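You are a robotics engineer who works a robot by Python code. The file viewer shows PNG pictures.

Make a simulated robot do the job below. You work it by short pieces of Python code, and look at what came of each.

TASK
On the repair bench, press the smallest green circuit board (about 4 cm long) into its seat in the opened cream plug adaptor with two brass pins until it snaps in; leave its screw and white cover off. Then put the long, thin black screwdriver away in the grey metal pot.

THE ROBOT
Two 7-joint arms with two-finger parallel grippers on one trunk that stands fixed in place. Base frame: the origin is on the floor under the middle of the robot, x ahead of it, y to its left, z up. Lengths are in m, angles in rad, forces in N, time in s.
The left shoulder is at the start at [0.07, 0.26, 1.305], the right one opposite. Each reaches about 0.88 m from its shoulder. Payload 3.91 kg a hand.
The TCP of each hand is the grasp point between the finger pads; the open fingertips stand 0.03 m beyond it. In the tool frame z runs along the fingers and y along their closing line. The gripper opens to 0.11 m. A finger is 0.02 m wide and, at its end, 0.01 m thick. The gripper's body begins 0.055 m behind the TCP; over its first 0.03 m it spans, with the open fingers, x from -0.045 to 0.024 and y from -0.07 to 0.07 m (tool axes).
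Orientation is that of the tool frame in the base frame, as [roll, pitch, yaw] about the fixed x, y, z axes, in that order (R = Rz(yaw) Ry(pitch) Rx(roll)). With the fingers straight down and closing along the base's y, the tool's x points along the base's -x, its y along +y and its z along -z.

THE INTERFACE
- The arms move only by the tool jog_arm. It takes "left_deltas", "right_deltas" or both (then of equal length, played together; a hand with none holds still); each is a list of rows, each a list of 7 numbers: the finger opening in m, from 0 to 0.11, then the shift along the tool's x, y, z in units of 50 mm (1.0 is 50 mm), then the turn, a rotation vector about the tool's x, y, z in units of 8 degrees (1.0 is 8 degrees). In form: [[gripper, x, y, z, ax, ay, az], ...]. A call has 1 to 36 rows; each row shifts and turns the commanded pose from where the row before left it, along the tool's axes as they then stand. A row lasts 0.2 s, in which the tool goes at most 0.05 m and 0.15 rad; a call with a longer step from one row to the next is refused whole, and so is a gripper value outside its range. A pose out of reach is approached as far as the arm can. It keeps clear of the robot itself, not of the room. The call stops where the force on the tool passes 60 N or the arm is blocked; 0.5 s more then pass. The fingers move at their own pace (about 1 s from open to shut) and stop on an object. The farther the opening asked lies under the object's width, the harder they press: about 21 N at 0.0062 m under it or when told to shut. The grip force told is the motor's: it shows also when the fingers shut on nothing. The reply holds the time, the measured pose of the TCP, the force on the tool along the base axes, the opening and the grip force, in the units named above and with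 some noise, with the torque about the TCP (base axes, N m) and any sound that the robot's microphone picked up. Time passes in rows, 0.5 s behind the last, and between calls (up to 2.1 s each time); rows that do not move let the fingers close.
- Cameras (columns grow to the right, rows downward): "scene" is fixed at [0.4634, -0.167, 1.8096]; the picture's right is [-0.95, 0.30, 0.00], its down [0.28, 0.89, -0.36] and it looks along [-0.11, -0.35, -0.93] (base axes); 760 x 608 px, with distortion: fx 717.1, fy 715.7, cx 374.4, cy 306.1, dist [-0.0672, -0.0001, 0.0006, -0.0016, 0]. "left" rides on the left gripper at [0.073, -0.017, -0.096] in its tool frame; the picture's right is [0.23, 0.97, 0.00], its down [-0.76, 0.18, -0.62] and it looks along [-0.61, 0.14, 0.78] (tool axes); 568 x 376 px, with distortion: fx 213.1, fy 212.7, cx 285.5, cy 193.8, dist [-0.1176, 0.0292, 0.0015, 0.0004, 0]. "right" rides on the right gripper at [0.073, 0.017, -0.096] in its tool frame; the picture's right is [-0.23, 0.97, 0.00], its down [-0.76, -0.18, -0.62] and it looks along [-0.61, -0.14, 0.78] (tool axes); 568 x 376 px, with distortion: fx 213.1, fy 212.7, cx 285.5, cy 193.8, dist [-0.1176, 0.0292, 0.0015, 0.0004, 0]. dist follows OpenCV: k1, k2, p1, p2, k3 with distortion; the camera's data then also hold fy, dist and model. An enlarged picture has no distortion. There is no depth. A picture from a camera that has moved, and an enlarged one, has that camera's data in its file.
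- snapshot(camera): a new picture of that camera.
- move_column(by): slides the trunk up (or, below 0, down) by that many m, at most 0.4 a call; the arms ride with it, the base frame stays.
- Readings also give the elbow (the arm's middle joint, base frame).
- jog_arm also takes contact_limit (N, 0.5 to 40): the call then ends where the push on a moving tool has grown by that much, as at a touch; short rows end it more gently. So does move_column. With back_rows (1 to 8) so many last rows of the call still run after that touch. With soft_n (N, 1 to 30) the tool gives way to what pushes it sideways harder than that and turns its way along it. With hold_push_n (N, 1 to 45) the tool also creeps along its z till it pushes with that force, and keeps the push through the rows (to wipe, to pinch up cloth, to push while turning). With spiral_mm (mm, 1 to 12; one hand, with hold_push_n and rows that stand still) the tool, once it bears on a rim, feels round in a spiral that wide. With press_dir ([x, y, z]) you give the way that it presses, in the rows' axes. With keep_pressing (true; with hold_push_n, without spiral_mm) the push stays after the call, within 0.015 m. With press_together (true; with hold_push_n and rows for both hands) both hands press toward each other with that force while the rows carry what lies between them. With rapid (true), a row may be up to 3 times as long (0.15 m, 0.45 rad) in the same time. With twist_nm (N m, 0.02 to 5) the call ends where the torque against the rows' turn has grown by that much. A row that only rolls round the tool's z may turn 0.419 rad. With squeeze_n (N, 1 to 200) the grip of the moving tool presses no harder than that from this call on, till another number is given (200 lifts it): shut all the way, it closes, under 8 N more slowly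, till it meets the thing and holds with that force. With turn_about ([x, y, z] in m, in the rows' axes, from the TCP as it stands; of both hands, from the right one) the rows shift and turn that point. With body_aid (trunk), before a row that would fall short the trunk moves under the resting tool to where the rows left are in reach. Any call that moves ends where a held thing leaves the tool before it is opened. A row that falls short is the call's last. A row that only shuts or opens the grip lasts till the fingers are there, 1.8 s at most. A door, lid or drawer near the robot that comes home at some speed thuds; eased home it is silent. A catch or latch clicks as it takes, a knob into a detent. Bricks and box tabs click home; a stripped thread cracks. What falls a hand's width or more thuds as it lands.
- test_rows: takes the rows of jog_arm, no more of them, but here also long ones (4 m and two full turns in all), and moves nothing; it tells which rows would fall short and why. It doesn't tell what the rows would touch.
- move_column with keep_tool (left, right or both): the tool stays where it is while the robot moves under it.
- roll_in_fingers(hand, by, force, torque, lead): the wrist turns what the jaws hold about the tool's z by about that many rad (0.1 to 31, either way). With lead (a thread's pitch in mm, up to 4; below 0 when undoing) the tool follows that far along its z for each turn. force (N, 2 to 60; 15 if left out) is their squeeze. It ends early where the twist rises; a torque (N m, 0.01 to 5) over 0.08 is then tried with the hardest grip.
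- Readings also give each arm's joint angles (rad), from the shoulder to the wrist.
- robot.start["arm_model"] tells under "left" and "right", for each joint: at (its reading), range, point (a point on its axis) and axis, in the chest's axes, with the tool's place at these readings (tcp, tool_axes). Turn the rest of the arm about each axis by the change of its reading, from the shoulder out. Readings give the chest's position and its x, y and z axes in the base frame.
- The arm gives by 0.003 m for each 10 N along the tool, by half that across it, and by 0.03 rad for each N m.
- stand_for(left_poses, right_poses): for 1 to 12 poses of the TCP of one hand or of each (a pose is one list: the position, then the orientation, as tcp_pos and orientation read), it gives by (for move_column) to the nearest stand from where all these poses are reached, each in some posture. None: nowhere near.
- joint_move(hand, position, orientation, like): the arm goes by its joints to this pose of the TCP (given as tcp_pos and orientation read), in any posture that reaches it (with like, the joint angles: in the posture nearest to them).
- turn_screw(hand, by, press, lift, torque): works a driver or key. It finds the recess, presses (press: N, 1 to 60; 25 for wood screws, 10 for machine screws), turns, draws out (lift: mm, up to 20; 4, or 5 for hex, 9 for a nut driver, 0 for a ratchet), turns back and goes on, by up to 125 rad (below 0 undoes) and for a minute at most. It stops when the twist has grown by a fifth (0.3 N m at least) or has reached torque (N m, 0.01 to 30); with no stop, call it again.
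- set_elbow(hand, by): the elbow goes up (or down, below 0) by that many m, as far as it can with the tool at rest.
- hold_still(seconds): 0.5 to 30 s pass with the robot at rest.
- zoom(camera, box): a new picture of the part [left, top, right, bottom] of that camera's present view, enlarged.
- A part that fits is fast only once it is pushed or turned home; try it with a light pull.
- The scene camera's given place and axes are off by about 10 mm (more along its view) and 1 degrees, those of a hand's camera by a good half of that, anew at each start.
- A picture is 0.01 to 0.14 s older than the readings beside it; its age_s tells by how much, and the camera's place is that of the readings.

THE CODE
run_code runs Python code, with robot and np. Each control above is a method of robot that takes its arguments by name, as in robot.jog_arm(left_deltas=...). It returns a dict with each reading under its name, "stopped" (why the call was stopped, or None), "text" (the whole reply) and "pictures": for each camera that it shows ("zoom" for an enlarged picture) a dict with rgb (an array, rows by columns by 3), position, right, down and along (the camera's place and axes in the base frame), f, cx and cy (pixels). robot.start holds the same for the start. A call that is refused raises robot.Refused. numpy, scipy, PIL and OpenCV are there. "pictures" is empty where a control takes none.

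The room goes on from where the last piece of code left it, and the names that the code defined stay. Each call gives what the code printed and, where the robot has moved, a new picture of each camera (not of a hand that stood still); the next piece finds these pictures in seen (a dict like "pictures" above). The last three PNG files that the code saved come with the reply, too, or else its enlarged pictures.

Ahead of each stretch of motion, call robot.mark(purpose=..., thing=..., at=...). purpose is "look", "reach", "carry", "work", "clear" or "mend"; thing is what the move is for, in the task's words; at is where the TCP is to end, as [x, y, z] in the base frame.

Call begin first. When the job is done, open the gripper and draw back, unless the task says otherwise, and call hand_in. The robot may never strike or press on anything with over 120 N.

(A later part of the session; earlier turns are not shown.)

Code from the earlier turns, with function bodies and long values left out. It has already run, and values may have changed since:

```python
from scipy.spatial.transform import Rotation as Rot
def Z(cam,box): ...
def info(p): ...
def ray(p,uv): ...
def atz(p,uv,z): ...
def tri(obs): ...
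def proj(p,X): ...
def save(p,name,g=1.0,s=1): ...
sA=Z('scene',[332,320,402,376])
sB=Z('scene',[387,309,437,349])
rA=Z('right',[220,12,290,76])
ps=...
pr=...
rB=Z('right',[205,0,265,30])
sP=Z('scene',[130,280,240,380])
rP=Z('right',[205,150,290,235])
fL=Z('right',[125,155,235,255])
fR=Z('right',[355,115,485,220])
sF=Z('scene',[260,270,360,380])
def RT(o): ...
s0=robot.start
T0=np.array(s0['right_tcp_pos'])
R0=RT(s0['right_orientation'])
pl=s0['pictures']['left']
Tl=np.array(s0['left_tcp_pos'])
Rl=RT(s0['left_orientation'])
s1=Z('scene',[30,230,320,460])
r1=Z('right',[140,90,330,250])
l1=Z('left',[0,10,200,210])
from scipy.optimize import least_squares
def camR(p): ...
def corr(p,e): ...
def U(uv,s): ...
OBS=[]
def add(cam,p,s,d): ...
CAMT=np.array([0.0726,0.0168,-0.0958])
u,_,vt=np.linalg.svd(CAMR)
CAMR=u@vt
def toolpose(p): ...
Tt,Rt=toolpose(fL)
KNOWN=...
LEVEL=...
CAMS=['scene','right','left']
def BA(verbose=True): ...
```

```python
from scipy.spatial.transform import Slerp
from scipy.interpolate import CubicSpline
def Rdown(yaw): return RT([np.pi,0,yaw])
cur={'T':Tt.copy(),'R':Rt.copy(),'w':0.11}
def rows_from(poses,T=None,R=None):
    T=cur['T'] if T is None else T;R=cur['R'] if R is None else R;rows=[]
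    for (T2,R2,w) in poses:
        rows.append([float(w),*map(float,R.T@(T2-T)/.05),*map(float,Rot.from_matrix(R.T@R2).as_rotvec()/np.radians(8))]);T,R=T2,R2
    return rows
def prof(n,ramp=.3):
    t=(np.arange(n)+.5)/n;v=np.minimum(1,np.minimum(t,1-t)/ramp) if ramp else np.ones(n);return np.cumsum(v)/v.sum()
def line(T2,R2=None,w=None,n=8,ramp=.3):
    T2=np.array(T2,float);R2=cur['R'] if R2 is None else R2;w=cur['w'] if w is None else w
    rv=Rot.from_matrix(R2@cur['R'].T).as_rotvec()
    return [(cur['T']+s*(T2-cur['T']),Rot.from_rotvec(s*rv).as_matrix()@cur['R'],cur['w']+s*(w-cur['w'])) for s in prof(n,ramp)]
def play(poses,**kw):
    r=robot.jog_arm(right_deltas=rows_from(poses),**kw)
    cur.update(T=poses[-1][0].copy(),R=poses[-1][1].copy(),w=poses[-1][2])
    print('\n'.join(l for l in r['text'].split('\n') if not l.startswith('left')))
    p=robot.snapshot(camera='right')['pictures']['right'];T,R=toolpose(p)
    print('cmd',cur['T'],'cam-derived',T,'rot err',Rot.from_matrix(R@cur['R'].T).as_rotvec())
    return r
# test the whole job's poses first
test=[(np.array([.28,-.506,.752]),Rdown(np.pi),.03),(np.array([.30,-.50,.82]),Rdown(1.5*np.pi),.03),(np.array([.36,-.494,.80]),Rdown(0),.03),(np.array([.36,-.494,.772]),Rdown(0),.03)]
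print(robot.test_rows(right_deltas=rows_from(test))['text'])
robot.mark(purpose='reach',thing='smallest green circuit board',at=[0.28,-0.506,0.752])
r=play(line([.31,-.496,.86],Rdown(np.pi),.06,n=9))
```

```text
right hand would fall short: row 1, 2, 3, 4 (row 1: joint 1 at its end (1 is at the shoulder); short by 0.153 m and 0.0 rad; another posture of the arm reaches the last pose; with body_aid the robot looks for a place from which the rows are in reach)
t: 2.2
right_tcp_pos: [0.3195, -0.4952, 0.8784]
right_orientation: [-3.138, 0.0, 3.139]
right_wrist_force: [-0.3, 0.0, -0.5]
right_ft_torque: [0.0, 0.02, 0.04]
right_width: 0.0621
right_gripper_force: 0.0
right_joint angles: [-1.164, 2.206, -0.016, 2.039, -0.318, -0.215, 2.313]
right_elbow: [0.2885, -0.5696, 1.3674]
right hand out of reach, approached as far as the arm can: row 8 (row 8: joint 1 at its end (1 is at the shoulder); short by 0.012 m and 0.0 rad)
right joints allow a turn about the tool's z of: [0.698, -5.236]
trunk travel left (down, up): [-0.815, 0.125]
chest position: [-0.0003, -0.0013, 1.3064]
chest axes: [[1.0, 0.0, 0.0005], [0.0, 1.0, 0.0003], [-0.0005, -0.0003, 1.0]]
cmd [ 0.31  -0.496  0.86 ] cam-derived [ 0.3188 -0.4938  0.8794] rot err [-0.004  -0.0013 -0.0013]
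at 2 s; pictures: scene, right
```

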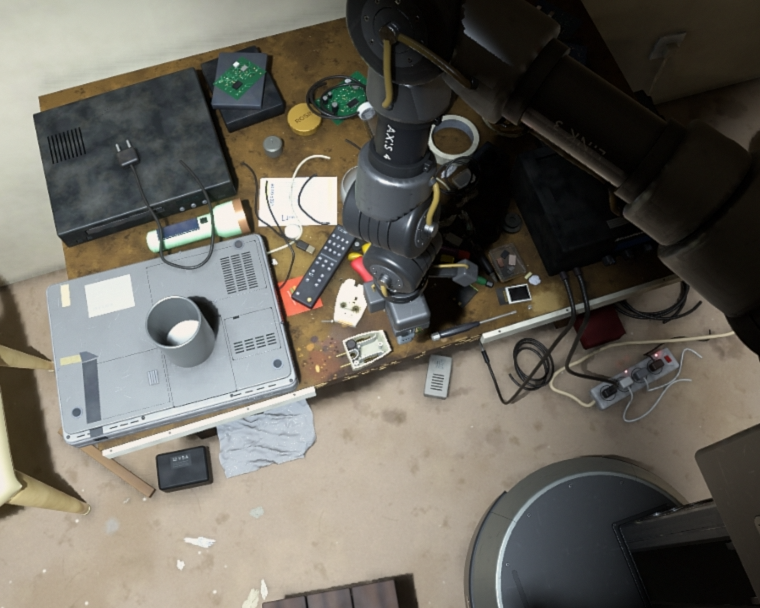

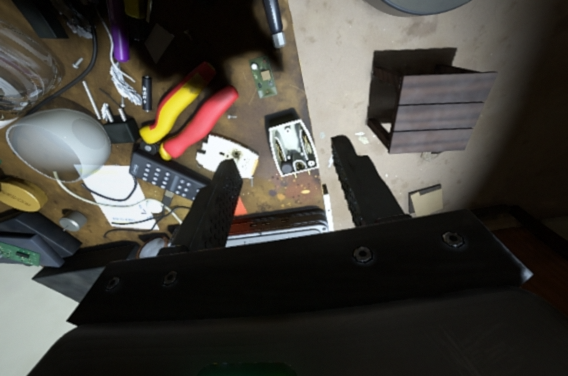

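```python
r2=r
A2=Z('right',[255,112,330,188]); B2=Z('right',[235,52,295,102]); W2=Z('right',[180,0,340,110])
print(info(A2),info(B2))
save(A2,'a.png',1.2,2.5);save(B2,'b.png',0.8,2.5);save(W2,'c.png',.8,2)
def pose6(T,R): return [*map(float,T),*map(float,Rot.from_matrix(R).as_euler('xyz'))]
Ry=lambda d:Rot.from_euler('y',d,degrees=True).as_matrix()
Rz=lambda d:Rot.from_euler('z',d,degrees=True).as_matrix()
Rx=lambda d:Rot.from_euler('x',d,degrees=True).as_matrix()
poses=[pose6([.28,-.506,.75],Rdown(np.pi)),pose6([.36,-.494,.77],Rdown(0)),pose6([.22,-.49,.75],Ry(25)@Rdown(0)),pose6([.62,-.55,1.0],Ry(-60)@Rdown(0)),pose6([.62,-.55,.89],Ry(-45)@Rdown(0))]
print(robot.stand_for(right_poses=poses)['text'])
```

```text
{'position': array([ 0.2461, -0.4765,  0.975 ]), 'right': array([ 0.2274,  0.9738, -0.0037]), 'down': array([ 0.7596, -0.1751,  0.6263]), 'along': array([ 0.6093, -0.1452, -0.7795]), 'f': 1025.4, 'cx': 249.3, 'cy': 404.2, 'age_s': 0.022, 'rgb': (377, 568, 3)} {'position': array([ 0.2461, -0.4765,  0.975 ]), 'right': array([ 0.2274,  0.9738, -0.0037]), 'down': array([ 0.7596, -0.1751,  0.6263]), 'along': array([ 0.6093, -0.1452, -0.7795]), 'f': 1406.4, 'cx': 428.1, 'cy': 998.4, 'age_s': 0.022, 'rgb': (377, 568, 3)}
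by: -0.1
at 2 s; pictures: scene, a.png, b.png, c.png
```

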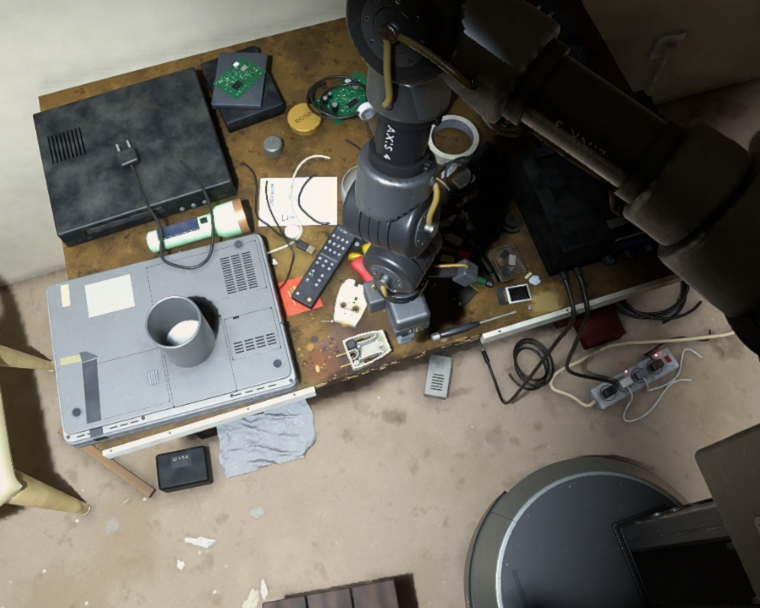

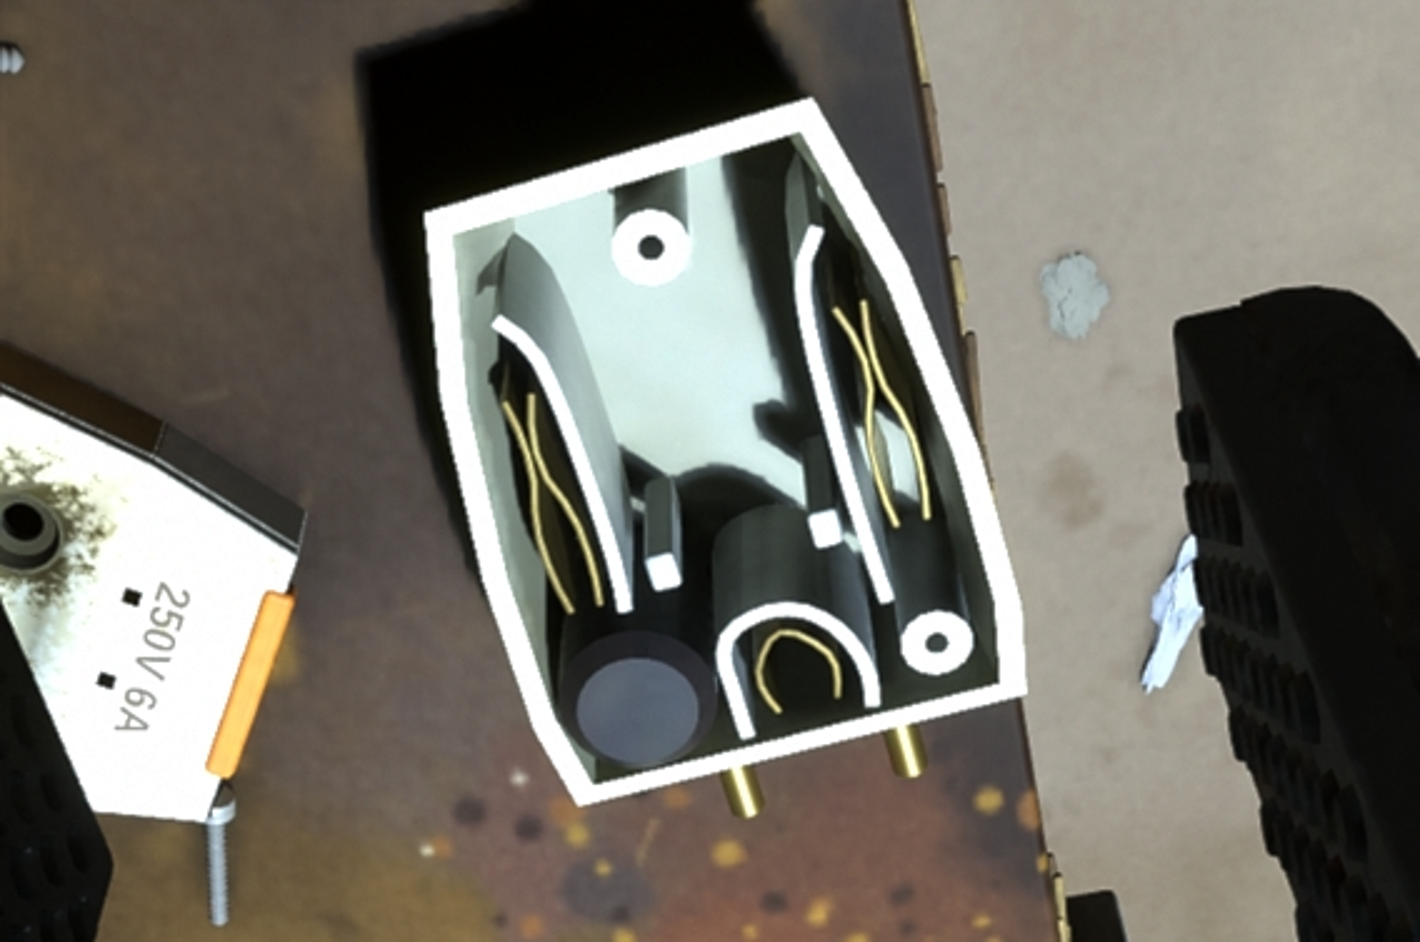

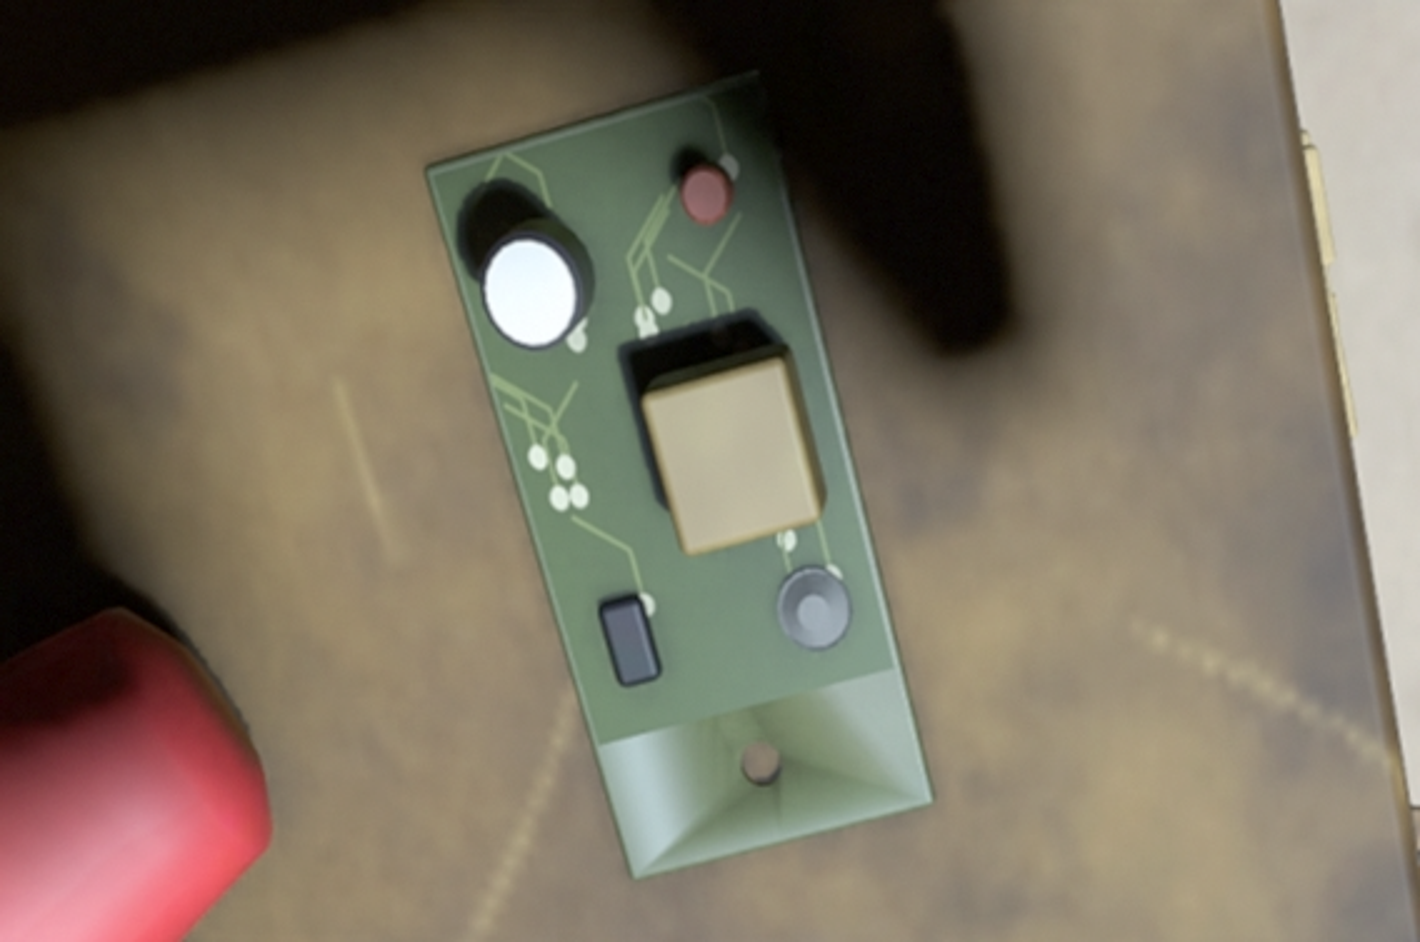

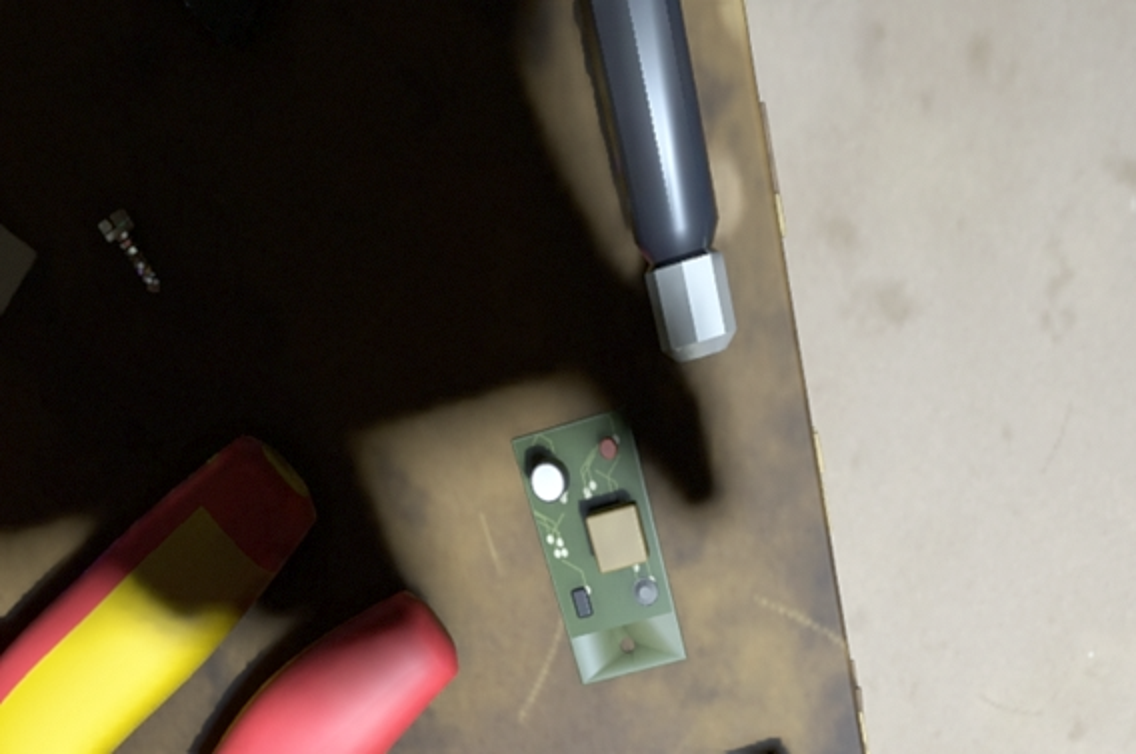

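```python
add('right',A2,2.5,dict(A=(424,213),B=(812,97),C=(1026,693),D=(580,806),boss=(651,247),boss2=(937,642),pad1=(664,571),pad2=(826,528),cap=(637,710)))
add('scene',sA,1,dict(r1a=(476,157),r1b=(275,252),r2a=(555,345),r2b=(294,421),s1a=(418,169),s1b=(420,186),s2a=(500,370),s2b=(502,387)))
add('right',rA,2,dict(r1a=(421,246),r1b=(518,478),r2a=(597,173),r2b=(672,473),s1a=(431,319),s1b=(450,315),s2a=(618,246),s2b=(635,240)))
add('right',A2,2.5,dict(r1a=(497,321),r1b=(625,611),r2a=(815,228),r2b=(884,601),s1a=(505,400),s1b=(531,395),s2a=(835,309),s2b=(864,300)))
add('right',B2,2.5,dict(b0=(635,879),b1=(426,168),b2=(758,70),b3=(933,801),hole=(761,763),bcap=(530,291),led=(706,194),ind=(813,608),c0=(687,556),c1=(641,394),c2=(783,357),c3=(822,519)))
add('scene',sB,1,dict(b1=(528,169),b2=(590,339),bcap=(488,206),led=(537,305),ind=(333,374),c0=(365,288),c1=(444,266),c2=(470,339),c3=(390,363)))
LEVEL[4]=(['b0','b1','b2','b3','hole'],.0002);LEVEL.append((['c0','c1','c2','c3'],.0002))
E,X=BA()
```

```text
cost 29.403083677158477 {'scene': array([ 0.0024,  0.0057, -0.0081,  0.0038,  0.0059,  0.0003]), 'right': array([ 0.002 ,  0.0037,  0.0057,  0.0166, -0.0054, -0.0085]), 'left': array([ 0.0001,  0.0034, -0.0083, -0.0004, -0.0095, -0.0092])}
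A [ 0.3311 -0.5156  0.7454] [0.0009 0.0006 0.0013] [1.2 0.3 0.7]
B [ 0.3287 -0.4797  0.7454] [0.0009 0.0006 0.0013] [1.  0.4 0.7]
C [ 0.393  -0.4692  0.7454] [0.001  0.0007 0.0013] [0.7 0.9 0.5]
D [ 0.3964 -0.5169  0.7454] [0.001  0.0008 0.0013] [0.4 0.5 0.2]
FL0 [ 0.4302 -0.51    1.0465] [0.0007 0.0008 0.0009] [0.1]
FL1 [ 0.4492 -0.5101  1.046 ] [0.0007 0.0008 0.0009] [0.]
FR0 [ 0.4297 -0.3982  1.046 ] [0.0007 0.0007 0.0009] [0.]
FR1 [ 0.4489 -0.398   1.0456] [0.0007 0.0007 0.0009] [0.1]
b0 [ 0.3027 -0.5208  0.7215] [0.0009 0.0006 0.0016] [0.8 0.1 0.4]
b1 [ 0.2619 -0.5211  0.7215] [0.0008 0.0006 0.0016] [0.3 0.7]
b2 [ 0.2617 -0.5004  0.7215] [0.0008 0.0006 0.0016] [0.3 0.6]
b3 [ 0.3025 -0.5003  0.7215] [0.0009 0.0006 0.0016] [0.7 1.1 1.1]
bcap [ 0.2688 -0.5158  0.729 ] [0.0008 0.0006 0.0019] [0.2 0.3]
boss [ 0.3409 -0.4969  0.7397] [0.0009 0.0006 0.0015] [0.3 0.4 0.1]
boss2 [ 0.3862 -0.4772  0.7435] [0.001  0.0007 0.0013] [0.3 0.4 0.4]
c0 [ 0.2842 -0.5109  0.7283] [0.0008 0.0006 0.0016] [0.3 0.6]
c1 [ 0.2753 -0.5111  0.7283] [0.0008 0.0006 0.0016] [0.3 0.6]
c2 [ 0.2754 -0.5022  0.7283] [0.0008 0.0006 0.0016] [0.1 0.2]
c3 [ 0.2842 -0.5022  0.7283] [0.0008 0.0006 0.0016] [0.3 0.6]
cap [ 0.3855 -0.5082  0.7466] [0.001  0.0007 0.0014] [0.7 1.1 0.2]
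chip [ 0.885  -0.3402 -0.0001] [0.0032 0.0045 0.002 ] [0.9 0.6 0.4]
d1 [ 0.4928 -0.4644  0.7168] [0.0012 0.0012 0.0019] [0.3 0.5 0.4]
d2 [ 0.568  -0.4637  0.7169] [0.0014 0.0015 0.0019] [0.2 0.5 0.1]
d3 [ 0.6929 -0.463   0.7169] [0.0017 0.0019 0.0019] [0.3 0.4 0.4]
d4 [ 0.7858 -0.4625  0.7168] [0.0021 0.0023 0.0019] [0.1 0.4 0.7]
f1 [ 0.5034 -0.5069  0.7609] [0.0012 0.0012 0.002 ] [0.5 0.8 0.5]
f2 [ 0.8129 -0.5234  0.7608] [0.0021 0.0024 0.002 ] [0.2 0.5 0.1]
h [ 0.5668 -0.5324  0.7618] [0.0014 0.0014 0.0022] [0.2 0.3 0.3]
hole [ 0.2977 -0.5106  0.7215] [0.0009 0.0006 0.0016] [0.3 0.4 0.3]
ind [ 0.2896 -0.5048  0.7224] [0.0009 0.0006 0.0017] [0.  0.1]
lab [ 0.7689 -0.6685  0.7625] [0.0021 0.0025 0.0022] [0.3 1.2 0.5]
led [ 0.2667 -0.5048  0.7252] [0.0008 0.0006 0.0019] [0. 0.]
pad1 [ 0.3744 -0.503   0.7394] [0.0009 0.0007 0.0014] [0.1 0.1 0. ]
pad2 [ 0.3733 -0.4861  0.7392] [0.0009 0.0007 0.0014] [0.3 0.5 0.1]
pin2 [ 0.4113 -0.4826  0.7267] [0.001  0.0009 0.0022] [0. 0.]
r1a [ 0.3431 -0.5121  0.744 ] [0.0009 0.0007 0.0015] [0.8 1.1 0.2]
r1b [ 0.3755 -0.5071  0.744 ] [0.0009 0.0007 0.0014] [0.3 1.4 0.9]
r2a [ 0.3409 -0.4815  0.7437] [0.0009 0.0006 0.0014] [0.3 0.3 0.2]
r2b [ 0.3804 -0.4816  0.7435] [0.001  0.0007 0.0014] [0.9 1.7 0.3]
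s1a [ 0.3518 -0.5137  0.742 ] [0.0009 0.0007 0.0014] [0.5 0.8 0.2]
s1b [ 0.3521 -0.5111  0.7414] [0.0009 0.0007 0.0014] [0.5 1.4 0.3]
s2a [ 0.3498 -0.481   0.7417] [0.0009 0.0007 0.0014] [1.6 0.9 0.6]
s2b [ 0.3499 -0.4784  0.741 ] [0.0009 0.0007 0.0014] [0.4 0.1 0.3]
sc1 [ 0.4905 -0.4763  0.7565] [0.0011 0.0011 0.0018] [0.2 0.5 0.7]
sc2 [ 0.5828 -0.4799  0.7564] [0.0014 0.0014 0.0018] [0.2 0.2 0.3]
sc3 [ 0.7183 -0.4865  0.7563] [0.0018 0.002  0.0018] [0.1 0.3 0.1]
sc4 [ 0.8327 -0.4905  0.7563] [0.0022 0.0024 0.0018] [0.5 0.7 0.8]
at 2 s; pictures: none, as the robot has not moved
```

```python
sPc=corr(sP,E['scene']);rPc=corr(rP,E['right'])
rimS=[(137,270),(165,180),(230,118),(325,95),(410,119),(463,175),(478,235),(455,318),(385,387),(293,414),(210,393),(155,338)]
rimR=[(380,510),(405,443),(470,398),(545,385),(640,405),(715,465),(737,530),(710,598),(650,638),(575,651),(480,628),(405,570)]
def f(x):
    a=atz(sPc,rimS,x[2]);b=atz(rPc,U(rimR,2),x[2]);return np.linalg.norm(np.r_[a,b][:,:2]-x[:2],axis=1)-x[3]
s=least_squares(f,[.62,-.56,.86,.035]);print('pot',s.x,np.abs(s.fun).max());POT=s.x
print('pot base',atz(sPc,[(563,375),(540,452),(490,502),(410,531)],.7615)-POT[:3])
sD=Z('scene',[420,280,540,370]);save(sD,'a.png',.7,1.5)
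p=robot.snapshot(camera='right')['pictures']['right'];Tn,Rn=toolpose(p)
for dz in (.15,.2,.25,.3,.35):
    o=np.array([0,0,dz])
    test=[(Tn+o,Rdown(np.pi),.03),(o+[.28,-.506,.752],Rdown(np.pi),.03),(o+[.30,-.50,.82],Rdown(1.5*np.pi),.03),(o+[.36,-.494,.80],Rdown(0.07),.03),(o+[.36,-.494,.772],Rdown(0.07),.03),(o+[.36,-.494,.81],Rdown(0.07),.03),
      (o+[.24,-.49,.80],Ry(25)@Rdown(0),.03),(o+[.22,-.49,.75],Ry(25)@Rdown(0),.03),(o+[.25,-.49,.85],Ry(25)@Rdown(0),.03),(o+[.45,-.52,1.0],Ry(-30)@Rdown(0),.03),(o+[.60,-.56,1.02],Ry(-65)@Rdown(0),.03),(o+[.60,-.56,.89],Ry(-60)@Rdown(0),.03)]
    print(dz,robot.test_rows(right_deltas=rows_from(test,Tn,Rn))['text'])
```

```text
pot [ 0.6257 -0.5777  0.862   0.0398] 0.001049850039367202
pot base [[-0.0387  0.0083 -0.1005]
 [-0.0285  0.0268 -0.1005]
 [-0.0134  0.036  -0.1005]
 [ 0.0076  0.0374 -0.1005]]
0.15 right hand would fall short: row 8 (row 8: joint 1 at its end (1 is at the shoulder); short by 0.007 m and 0.0 rad; another posture of the arm reaches the last pose; with body_aid the robot looks for a place from which the rows are in reach)
0.2 every row is in reach
0.25 every row is in reach
0.3 every row is in reach
0.35 every row is in reach
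at 2 s; pictures: scene, a.png
```

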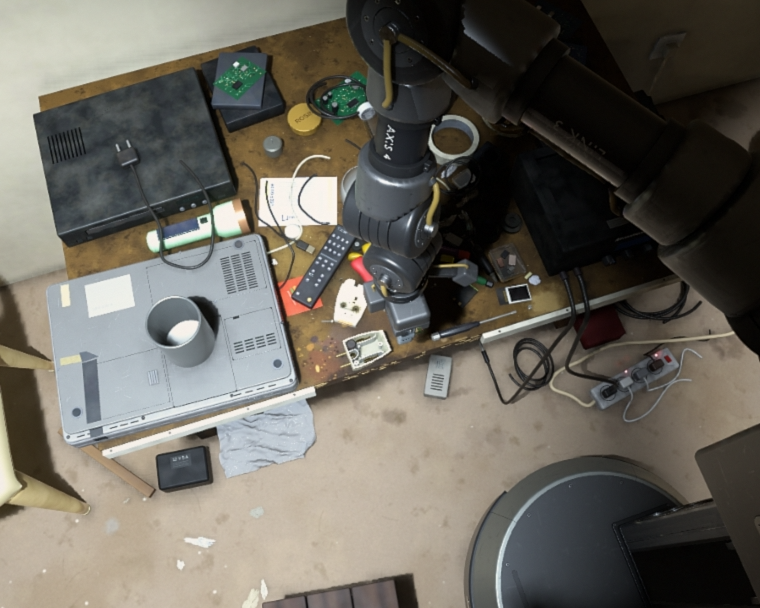

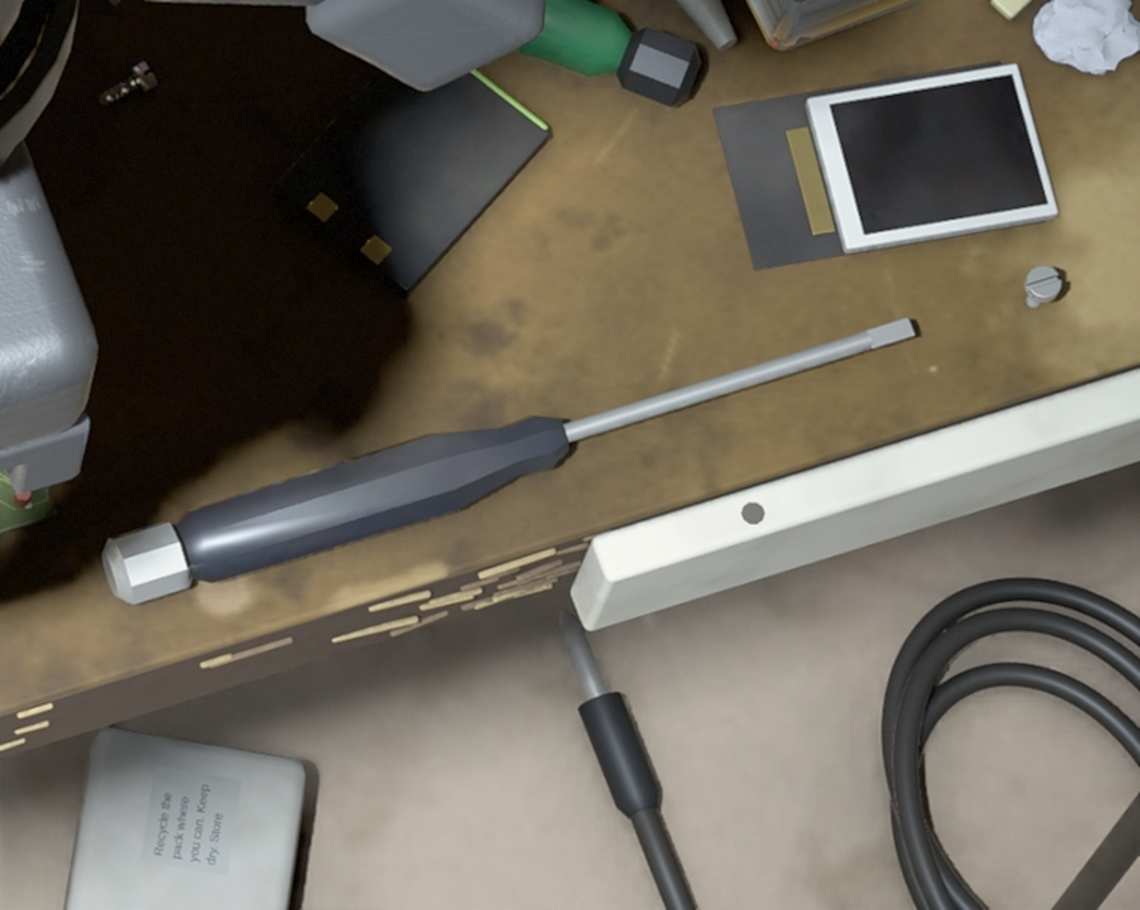

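```python
robot.mark(purpose='reach',thing='smallest green circuit board',at=[0.283,-0.5066,0.755])
r=robot.move_column(by=-0.22,keep_tool='right');print(r['text'])
p=robot.snapshot(camera='right')['pictures']['right'];Tn,Rn=toolpose(p);print(Tn)
cur.update(T=Tn,R=Rn,w=.06)
if r['stopped'] is None:
    ps_=line([.283,-.5066,.795],Rdown(np.pi),.018,n=7)
    t=robot.test_rows(right_deltas=rows_from(ps_))['text'];print(t)
    if 'every row' in t:
        r=play(ps_)
```

```text
t: 6.0
left_tcp_pos: [0.4567, -0.0248, 0.8631]
left_orientation: [3.139, 0.0, -3.14]
left_wrist_force: [-0.1, -0.2, -0.3]
left_ft_torque: [0.03, -0.02, 0.02]
left_width: 0.1099
left_gripper_force: 0.0
left_joint angles: [1.974, -0.098, -1.977, 1.719, -1.072, 0.333, -2.894]
left_elbow: [0.4168, 0.1968, 1.2226]
right_tcp_pos: [0.3198, -0.4931, 0.8783]
right_orientation: [-3.138, 0.0, 3.139]
right_wrist_force: [0.1, -0.5, -0.5]
right_ft_torque: [0.01, 0.0, 0.0]
right_width: 0.0621
right_gripper_force: 0.1
right_joint angles: [-0.314, 2.409, -0.36, 2.306, -0.518, 0.178, 2.391]
right_elbow: [0.1806, -0.5219, 1.3378]
trunk travel left (down, up): [-0.595, 0.345]
chest position: [-0.0, -0.0014, 1.0849]
chest axes: [[1.0, 0.0, -0.0002], [0.0, 1.0, 0.0002], [0.0002, -0.0002, 1.0]]
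[ 0.3194 -0.4924  0.8789]
every row is in reach
t: 8.0
right_tcp_pos: [0.2828, -0.5082, 0.7918]
right_orientation: [-3.14, -0.001, -3.141]
right_wrist_force: [-1.0, -0.1, -0.1]
right_ft_torque: [-0.03, 0.01, 0.04]
right_width: 0.0169
right_gripper_force: 0.0
right_joint angles: [-0.41, 2.145, -0.379, 2.304, -0.606, -0.07, 2.278]
right_elbow: [0.1778, -0.5846, 1.2533]
right joints allow a turn about the tool's z of: [0.698, -5.236]
trunk travel left (down, up): [-0.595, 0.345]
chest position: [0.0, -0.0007, 1.085]
chest axes: [[1.0, 0.0, -0.0002], [0.0, 1.0, 0.0003], [0.0002, -0.0003, 1.0]]
cmd [ 0.283  -0.5066  0.795 ] cam-derived [ 0.2829 -0.5066  0.7929] rot err [ 0.0019  0.0002 -0.0019]
at 8 s; pictures: scene, right, left
```

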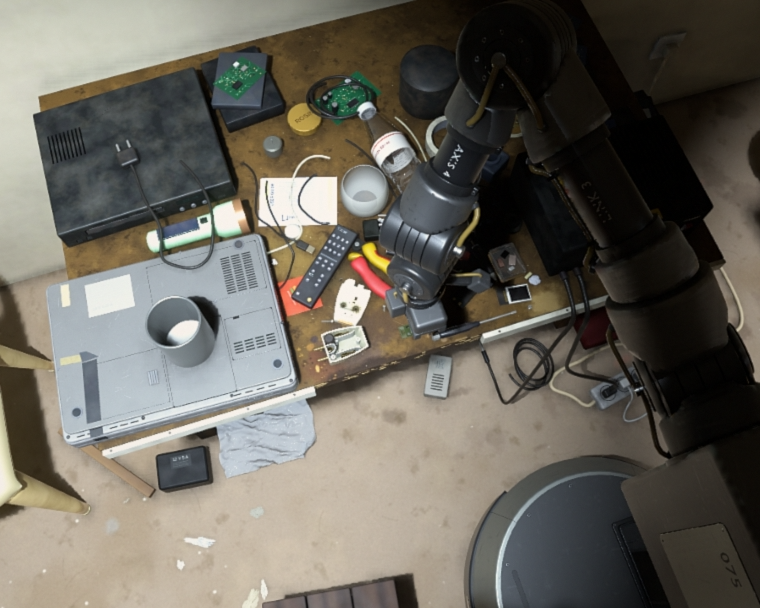

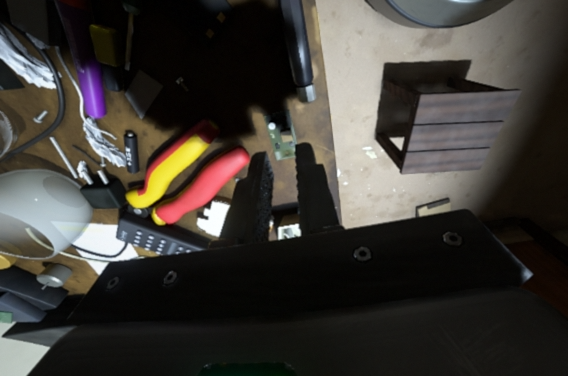

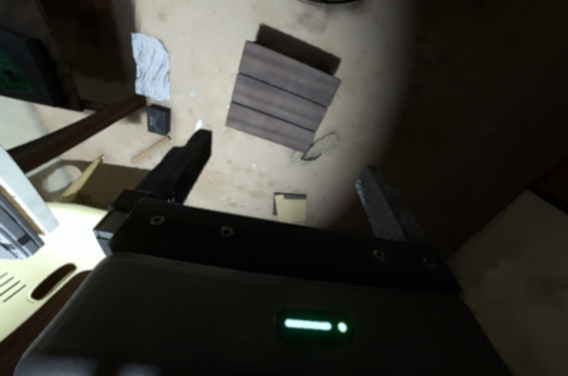

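```python
s3=Z('scene',[300,270,440,382]); sA3=Z('scene',[310,316,380,372]); B3=Z('right',[240,110,330,190])
save(s3,'a.png',.8,1.5);save(sA3,'b.png',.8,1.5);save(B3,'c.png',.6,2.5)
```

```text
at 8 s; pictures: a.png, b.png, c.png
```

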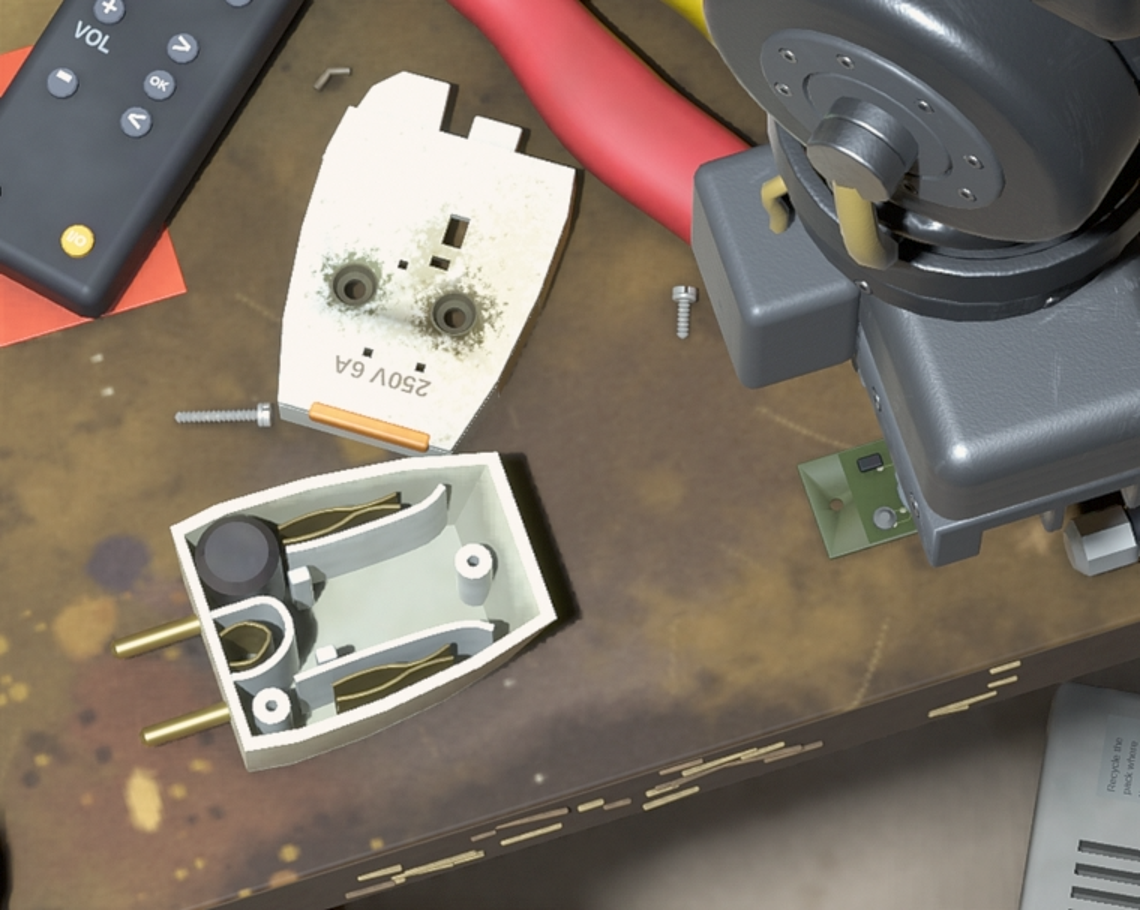

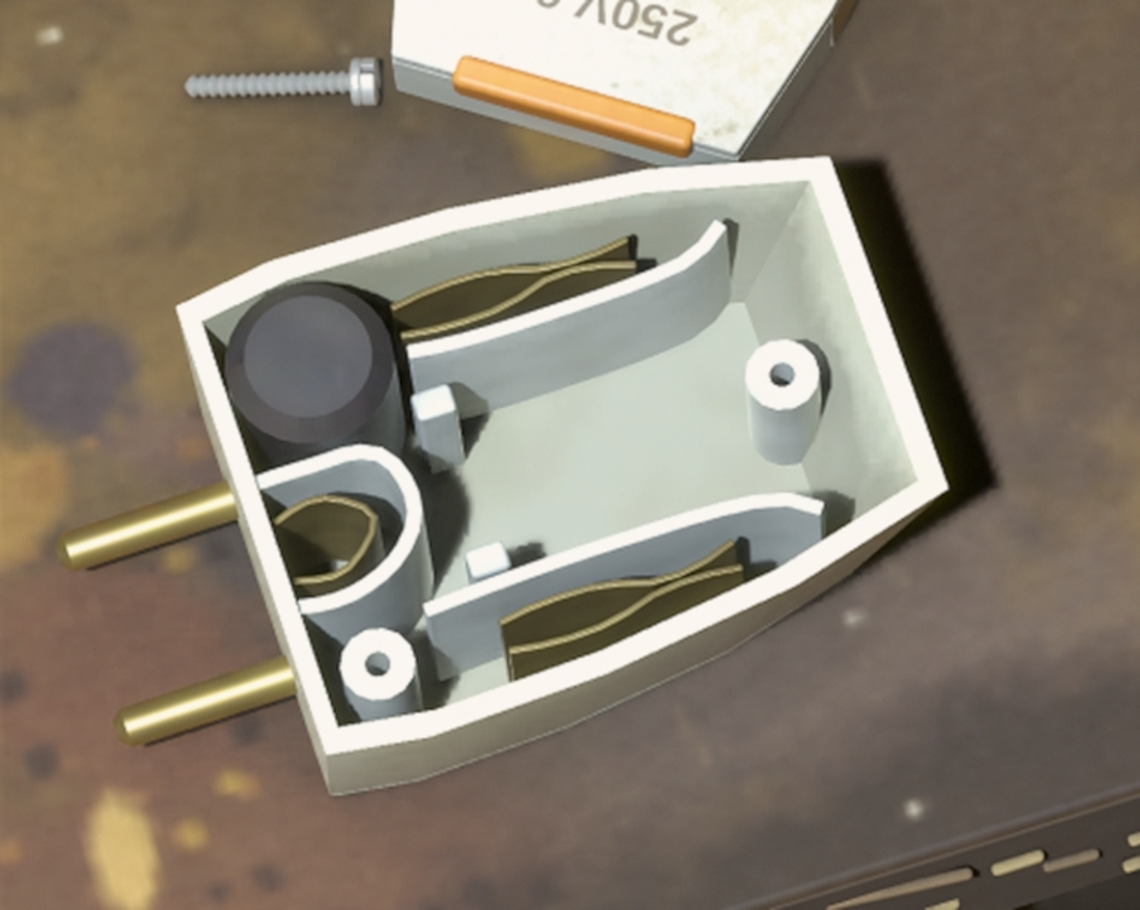

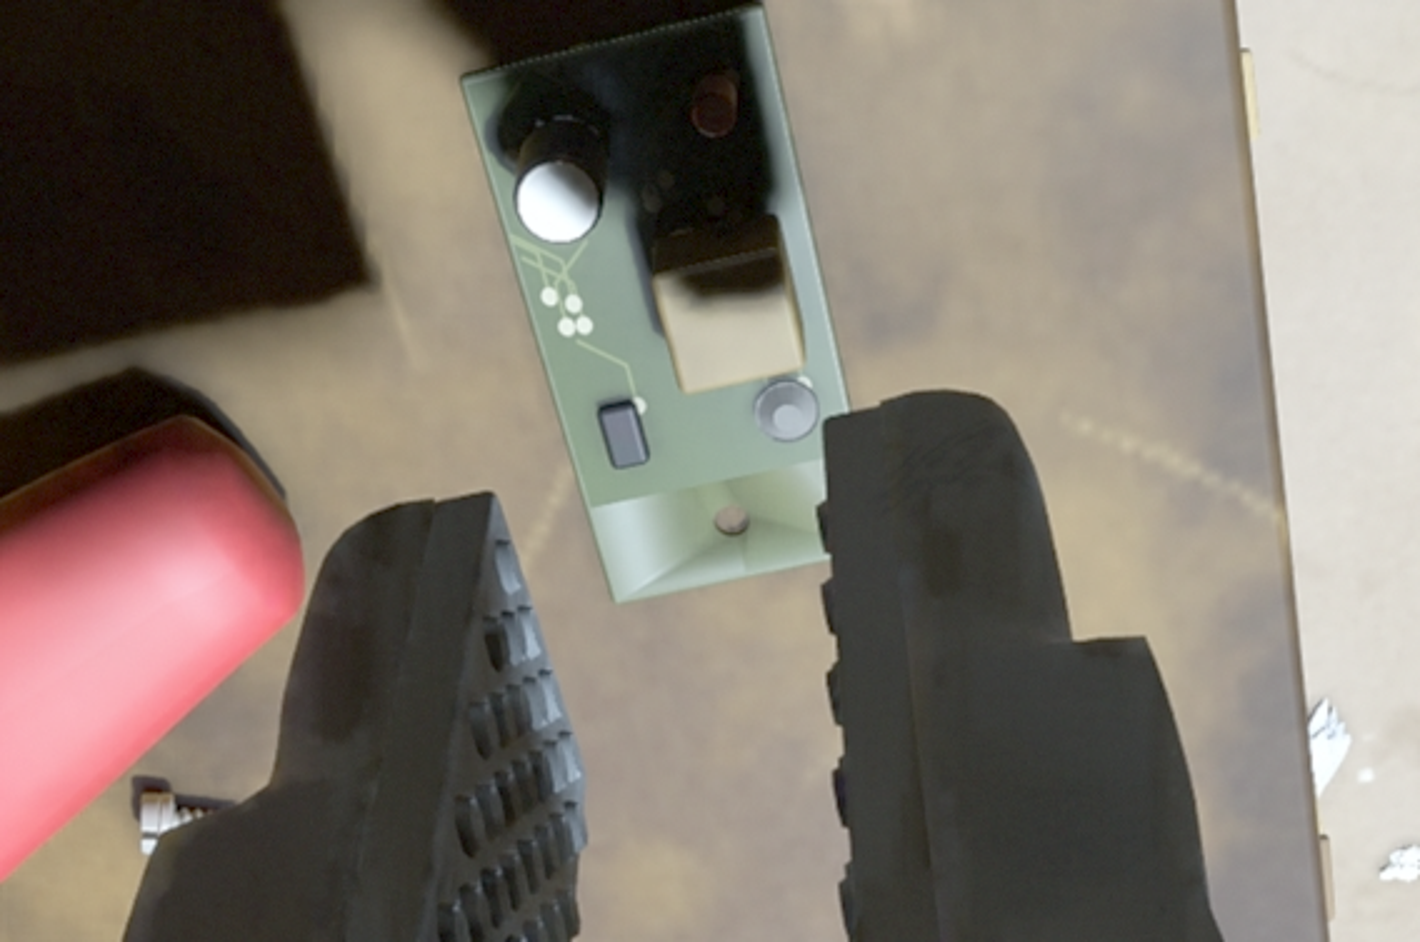

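```python
add('right',B3,2.5,dict(b0=(616,603),b1=(461,76),b2=(762,3),hole=(732,519),bcap=(557,201),led=(713,112),ind=(788,414),c0=(684,393),c1=(654,273),c2=(780,245),c3=(806,366),FL3=(493,491),FR3=(825,419)))
T3,R3=toolpose(B3)
for d in (.0005,.0008,.001,.0012):
    KNOWN={'FL0':(Tt+Rt@[.0097,-.055-d,.03],.0002),'FL1':(Tt+Rt@[-.0097,-.055-d,.03],.0002),'FR0':(Tt+Rt@[.0097,.055+d,.03],.0002),'FR1':(Tt+Rt@[-.0097,.055+d,.03],.0002),
      'FL3':(T3+R3@[.0097,-.00845-d,.03],.0002),'FR3':(T3+R3@[.0097,.00845+d,.03],.0002)}
    E,X=BA(verbose=(d==.001))
    print(d,E['right'],X['FR3']-X['FL3'],.0169+2*d,X['hole'],X['c0'],X['c2'])
    if d==.001: Ek,Xk,Kk=E,X,KNOWN
E,X,KNOWN=Ek,Xk,Kk
q=corr(sA3,E['scene']);q0=corr(sA,E['scene'])
new=dict(A=(830,157),B=(948,487),C=(330,755),D=(177,306),boss=(783,374),boss2=(377,664),pad1=(434,402),pad2=(488,560))
for k,uv in new.items():
    a=atz(q,U(uv,1.5),X[k][2]);print(k,a,a-atz(q0,ps[k],X[k][2]))
print('cover',atz(corr(s3,E['scene']),U((455,319),1.5),.73),atz(corr(sF,E['scene']),U((948,322),1.5),.73))
```

```text
0.0005 [-0.0012  0.0049  0.0067  0.0266  0.0173 -0.0164] [-0.0002  0.0186 -0.0001] 0.0179 [ 0.2971 -0.5086  0.7231] [ 0.2837 -0.5092  0.7305] [ 0.2749 -0.5007  0.7306]
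0.0008 [-0.0009  0.005   0.0059  0.0262  0.0159 -0.0158] [-0.0002  0.0187 -0.0001] 0.0185 [ 0.2968 -0.5085  0.7238] [ 0.2834 -0.5091  0.7311] [ 0.2746 -0.5006  0.7312]
cost 355.94676063074314 {'scene': array([-0.0035, -0.0034, -0.0057, -0.0057,  0.0119, -0.0199]), 'right': array([-0.0008,  0.0051,  0.0054,  0.026 ,  0.0154, -0.0155]), 'left': array([ 0.0007,  0.0044, -0.0157,  0.0046,  0.0065, -0.0106])}
A [ 0.3301 -0.5137  0.7466] [0.0004 0.0003 0.0006] [1.5 0.9 1.7]
B [ 0.3272 -0.478   0.7466] [0.0004 0.0003 0.0006] [0.8 1.8 0.4]
C [ 0.391  -0.4664  0.7466] [0.0006 0.0005 0.0006] [0.7 2.  0.4]
D [ 0.3951 -0.5137  0.7465] [0.0005 0.0005 0.0006] [0.8 0.8 1.2]
FL0 [ 0.4306 -0.51    1.0464] [0.0003 0.0002 0.0002] [2.]
FL1 [ 0.4495 -0.5098  1.0462] [0.0002 0.0002 0.0002] [1.5]
FL3 [ 0.2734 -0.5162  0.763 ] [0.0002 0.0002 0.0002] [0.8]
FR0 [ 0.4293 -0.398   1.0459] [0.0003 0.0002 0.0002] [1.8]
FR1 [ 0.4485 -0.3977  1.0459] [0.0004 0.0002 0.0002] [2.6]
FR3 [ 0.2732 -0.4974  0.7629] [0.0002 0.0002 0.0002] [0.7]
b0 [ 0.3017 -0.5184  0.7242] [0.0004 0.0003 0.0007] [0.4 1.1 4.2 9.7]
b1 [ 0.2614 -0.5194  0.7244] [0.0003 0.0003 0.0007] [ 5.5  1.1 11.4]
b2 [ 0.2609 -0.4991  0.7245] [0.0003 0.0003 0.0007] [ 4.4  0.7 10.8]
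b3 [ 0.3012 -0.4985  0.7242] [0.0004 0.0003 0.0007] [0.3 2.  1.5]
bcap [ 0.268  -0.5138  0.7332] [0.0003 0.0003 0.0008] [6.8 0.5 8.6]
boss [ 0.3395 -0.4948  0.7411] [0.0004 0.0004 0.0008] [0.3 1.1 0.9]
boss2 [ 0.3844 -0.4744  0.7447] [0.0005 0.0005 0.0007] [0.2 1.2 0.5]
c0 [ 0.2832 -0.5091  0.7316] [0.0003 0.0003 0.0007] [ 3.9  0.7 10.5]
c1 [ 0.2745 -0.5091  0.7316] [0.0003 0.0003 0.0007] [ 6.3  0.1 10.4]
c2 [ 0.2744 -0.5005  0.7317] [0.0003 0.0003 0.0007] [5.3 0.2 9.1]
c3 [ 0.283  -0.5003  0.7316] [0.0003 0.0003 0.0007] [5.6 1.2 8.2]
cap [ 0.3842 -0.5054  0.7475] [0.0005 0.0005 0.0007] [0.6 1.4 1. ]
chip [ 0.8735 -0.3196  0.0007] [0.0029 0.004  0.002 ] [1.1 1.6 0.4]
d1 [ 0.4901 -0.4591  0.7181] [0.0009 0.001  0.0017] [0.6 0.7 0.6]
d2 [ 0.5649 -0.457   0.7181] [0.0011 0.0012 0.0016] [0.4 0.7 0.3]
d3 [ 0.6889 -0.454   0.7181] [0.0015 0.0017 0.0016] [0.5 0.7 0.6]
d4 [ 0.781  -0.4517  0.718 ] [0.0018 0.002  0.0016] [0.1 0.1 0.7]
f1 [ 0.5018 -0.502   0.7611] [0.0008 0.001  0.0018] [0.6 1.2 0.7]
f2 [ 0.8093 -0.5124  0.7609] [0.0019 0.0021 0.0018] [0.2 0.7 0.1]
h [ 0.5654 -0.5261  0.7615] [0.001  0.0012 0.0019] [0.2 0.2 0.2]
hole [ 0.2966 -0.5085  0.7242] [0.0004 0.0003 0.0007] [ 0.1  0.6  4.  10.1]
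ind [ 0.2884 -0.5025  0.7263] [0.0004 0.0004 0.0007] [6.2 0.9 8.3]
lab [ 0.7678 -0.657   0.7616] [0.0019 0.0022 0.0019] [0.2 0.5 0.9]
led [ 0.2658 -0.5028  0.7297] [0.0003 0.0003 0.0008] [7.2 0.7 6.1]
pad1 [ 0.373  -0.5002  0.7404] [0.0005 0.0005 0.0007] [0.1 1.3 0.8]
pad2 [ 0.3716 -0.4834  0.7404] [0.0005 0.0005 0.0007] [0.5 0.9 0.9]
pin2 [ 0.4093 -0.4785  0.7295] [0.0006 0.0007 0.0019] [0.2 0.3]
r1a [ 0.342  -0.5099  0.7452] [0.0004 0.0004 0.0008] [0.4 2.4 0.8]
r1b [ 0.3742 -0.5044  0.745 ] [0.0005 0.0005 0.0007] [0.5 2.6 1.7]
r2a [ 0.3393 -0.4795  0.7452] [0.0005 0.0003 0.0008] [0.6 1.5 1.3]
r2b [ 0.3787 -0.4789  0.7446] [0.0005 0.0005 0.0007] [0.5 3.4 0.8]
s1a [ 0.3506 -0.5113  0.7431] [0.0004 0.0004 0.0008] [0.7 1.  0.7]
s1b [ 0.3509 -0.5088  0.7425] [0.0004 0.0004 0.0008] [0.1 2.7 1. ]
s2a [ 0.3481 -0.4788  0.7431] [0.0005 0.0004 0.0008] [1.9 1.1 1.6]
s2b [ 0.3481 -0.4762  0.7424] [0.0005 0.0004 0.0008] [0.1 1.5 0.7]
sc1 [ 0.4884 -0.4716  0.7571] [0.0008 0.0009 0.0015] [0.5 0.9 0.6]
sc2 [ 0.5804 -0.4734  0.7571] [0.001  0.0012 0.0015] [0.4 0.6 0.4]
sc3 [ 0.715  -0.4774  0.7569] [0.0015 0.0017 0.0015] [0.2 0.5 0.1]
sc4 [ 0.8283 -0.4792  0.7569] [0.0019 0.0021 0.0015] [0.5 0.7 0.8]
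0.001 [-0.0008  0.0051  0.0054  0.026   0.0154 -0.0155] [-0.0002  0.0188 -0.0001] 0.0189 [ 0.2966 -0.5085  0.7242] [ 0.2832 -0.5091  0.7316] [ 0.2744 -0.5005  0.7317]
0.0012 [-0.0008  0.0052  0.0049  0.026   0.0153 -0.0155] [-0.0002  0.019  -0.0001] 0.019299999999999998 [ 0.2964 -0.5084  0.7247] [ 0.283 -0.509  0.732] [ 0.2741 -0.5005  0.7321]
A [ 0.3606 -0.5303  0.7466] [ 0.0306 -0.0169  0.    ]
B [ 0.359  -0.4947  0.7466] [ 0.0319 -0.0166  0.    ]
C [ 0.4233 -0.4855  0.7466] [ 0.0324 -0.019   0.    ]
D [ 0.4255 -0.5333  0.7465] [ 0.0303 -0.0197  0.    ]
boss [ 0.3706 -0.5119  0.7411] [ 0.0311 -0.0173  0.    ]
boss2 [ 0.4165 -0.4935  0.7447] [ 0.0322 -0.0191  0.    ]
pad1 [ 0.4039 -0.5189  0.7404] [ 0.031  -0.0187  0.    ]
pad2 [ 0.4032 -0.5019  0.7404] [ 0.0317 -0.0186  0.    ]
cover [ 0.3591 -0.5654  0.73  ] [ 0.3591 -0.5659  0.73  ]
at 8 s; pictures: none, as the robot has not moved
```

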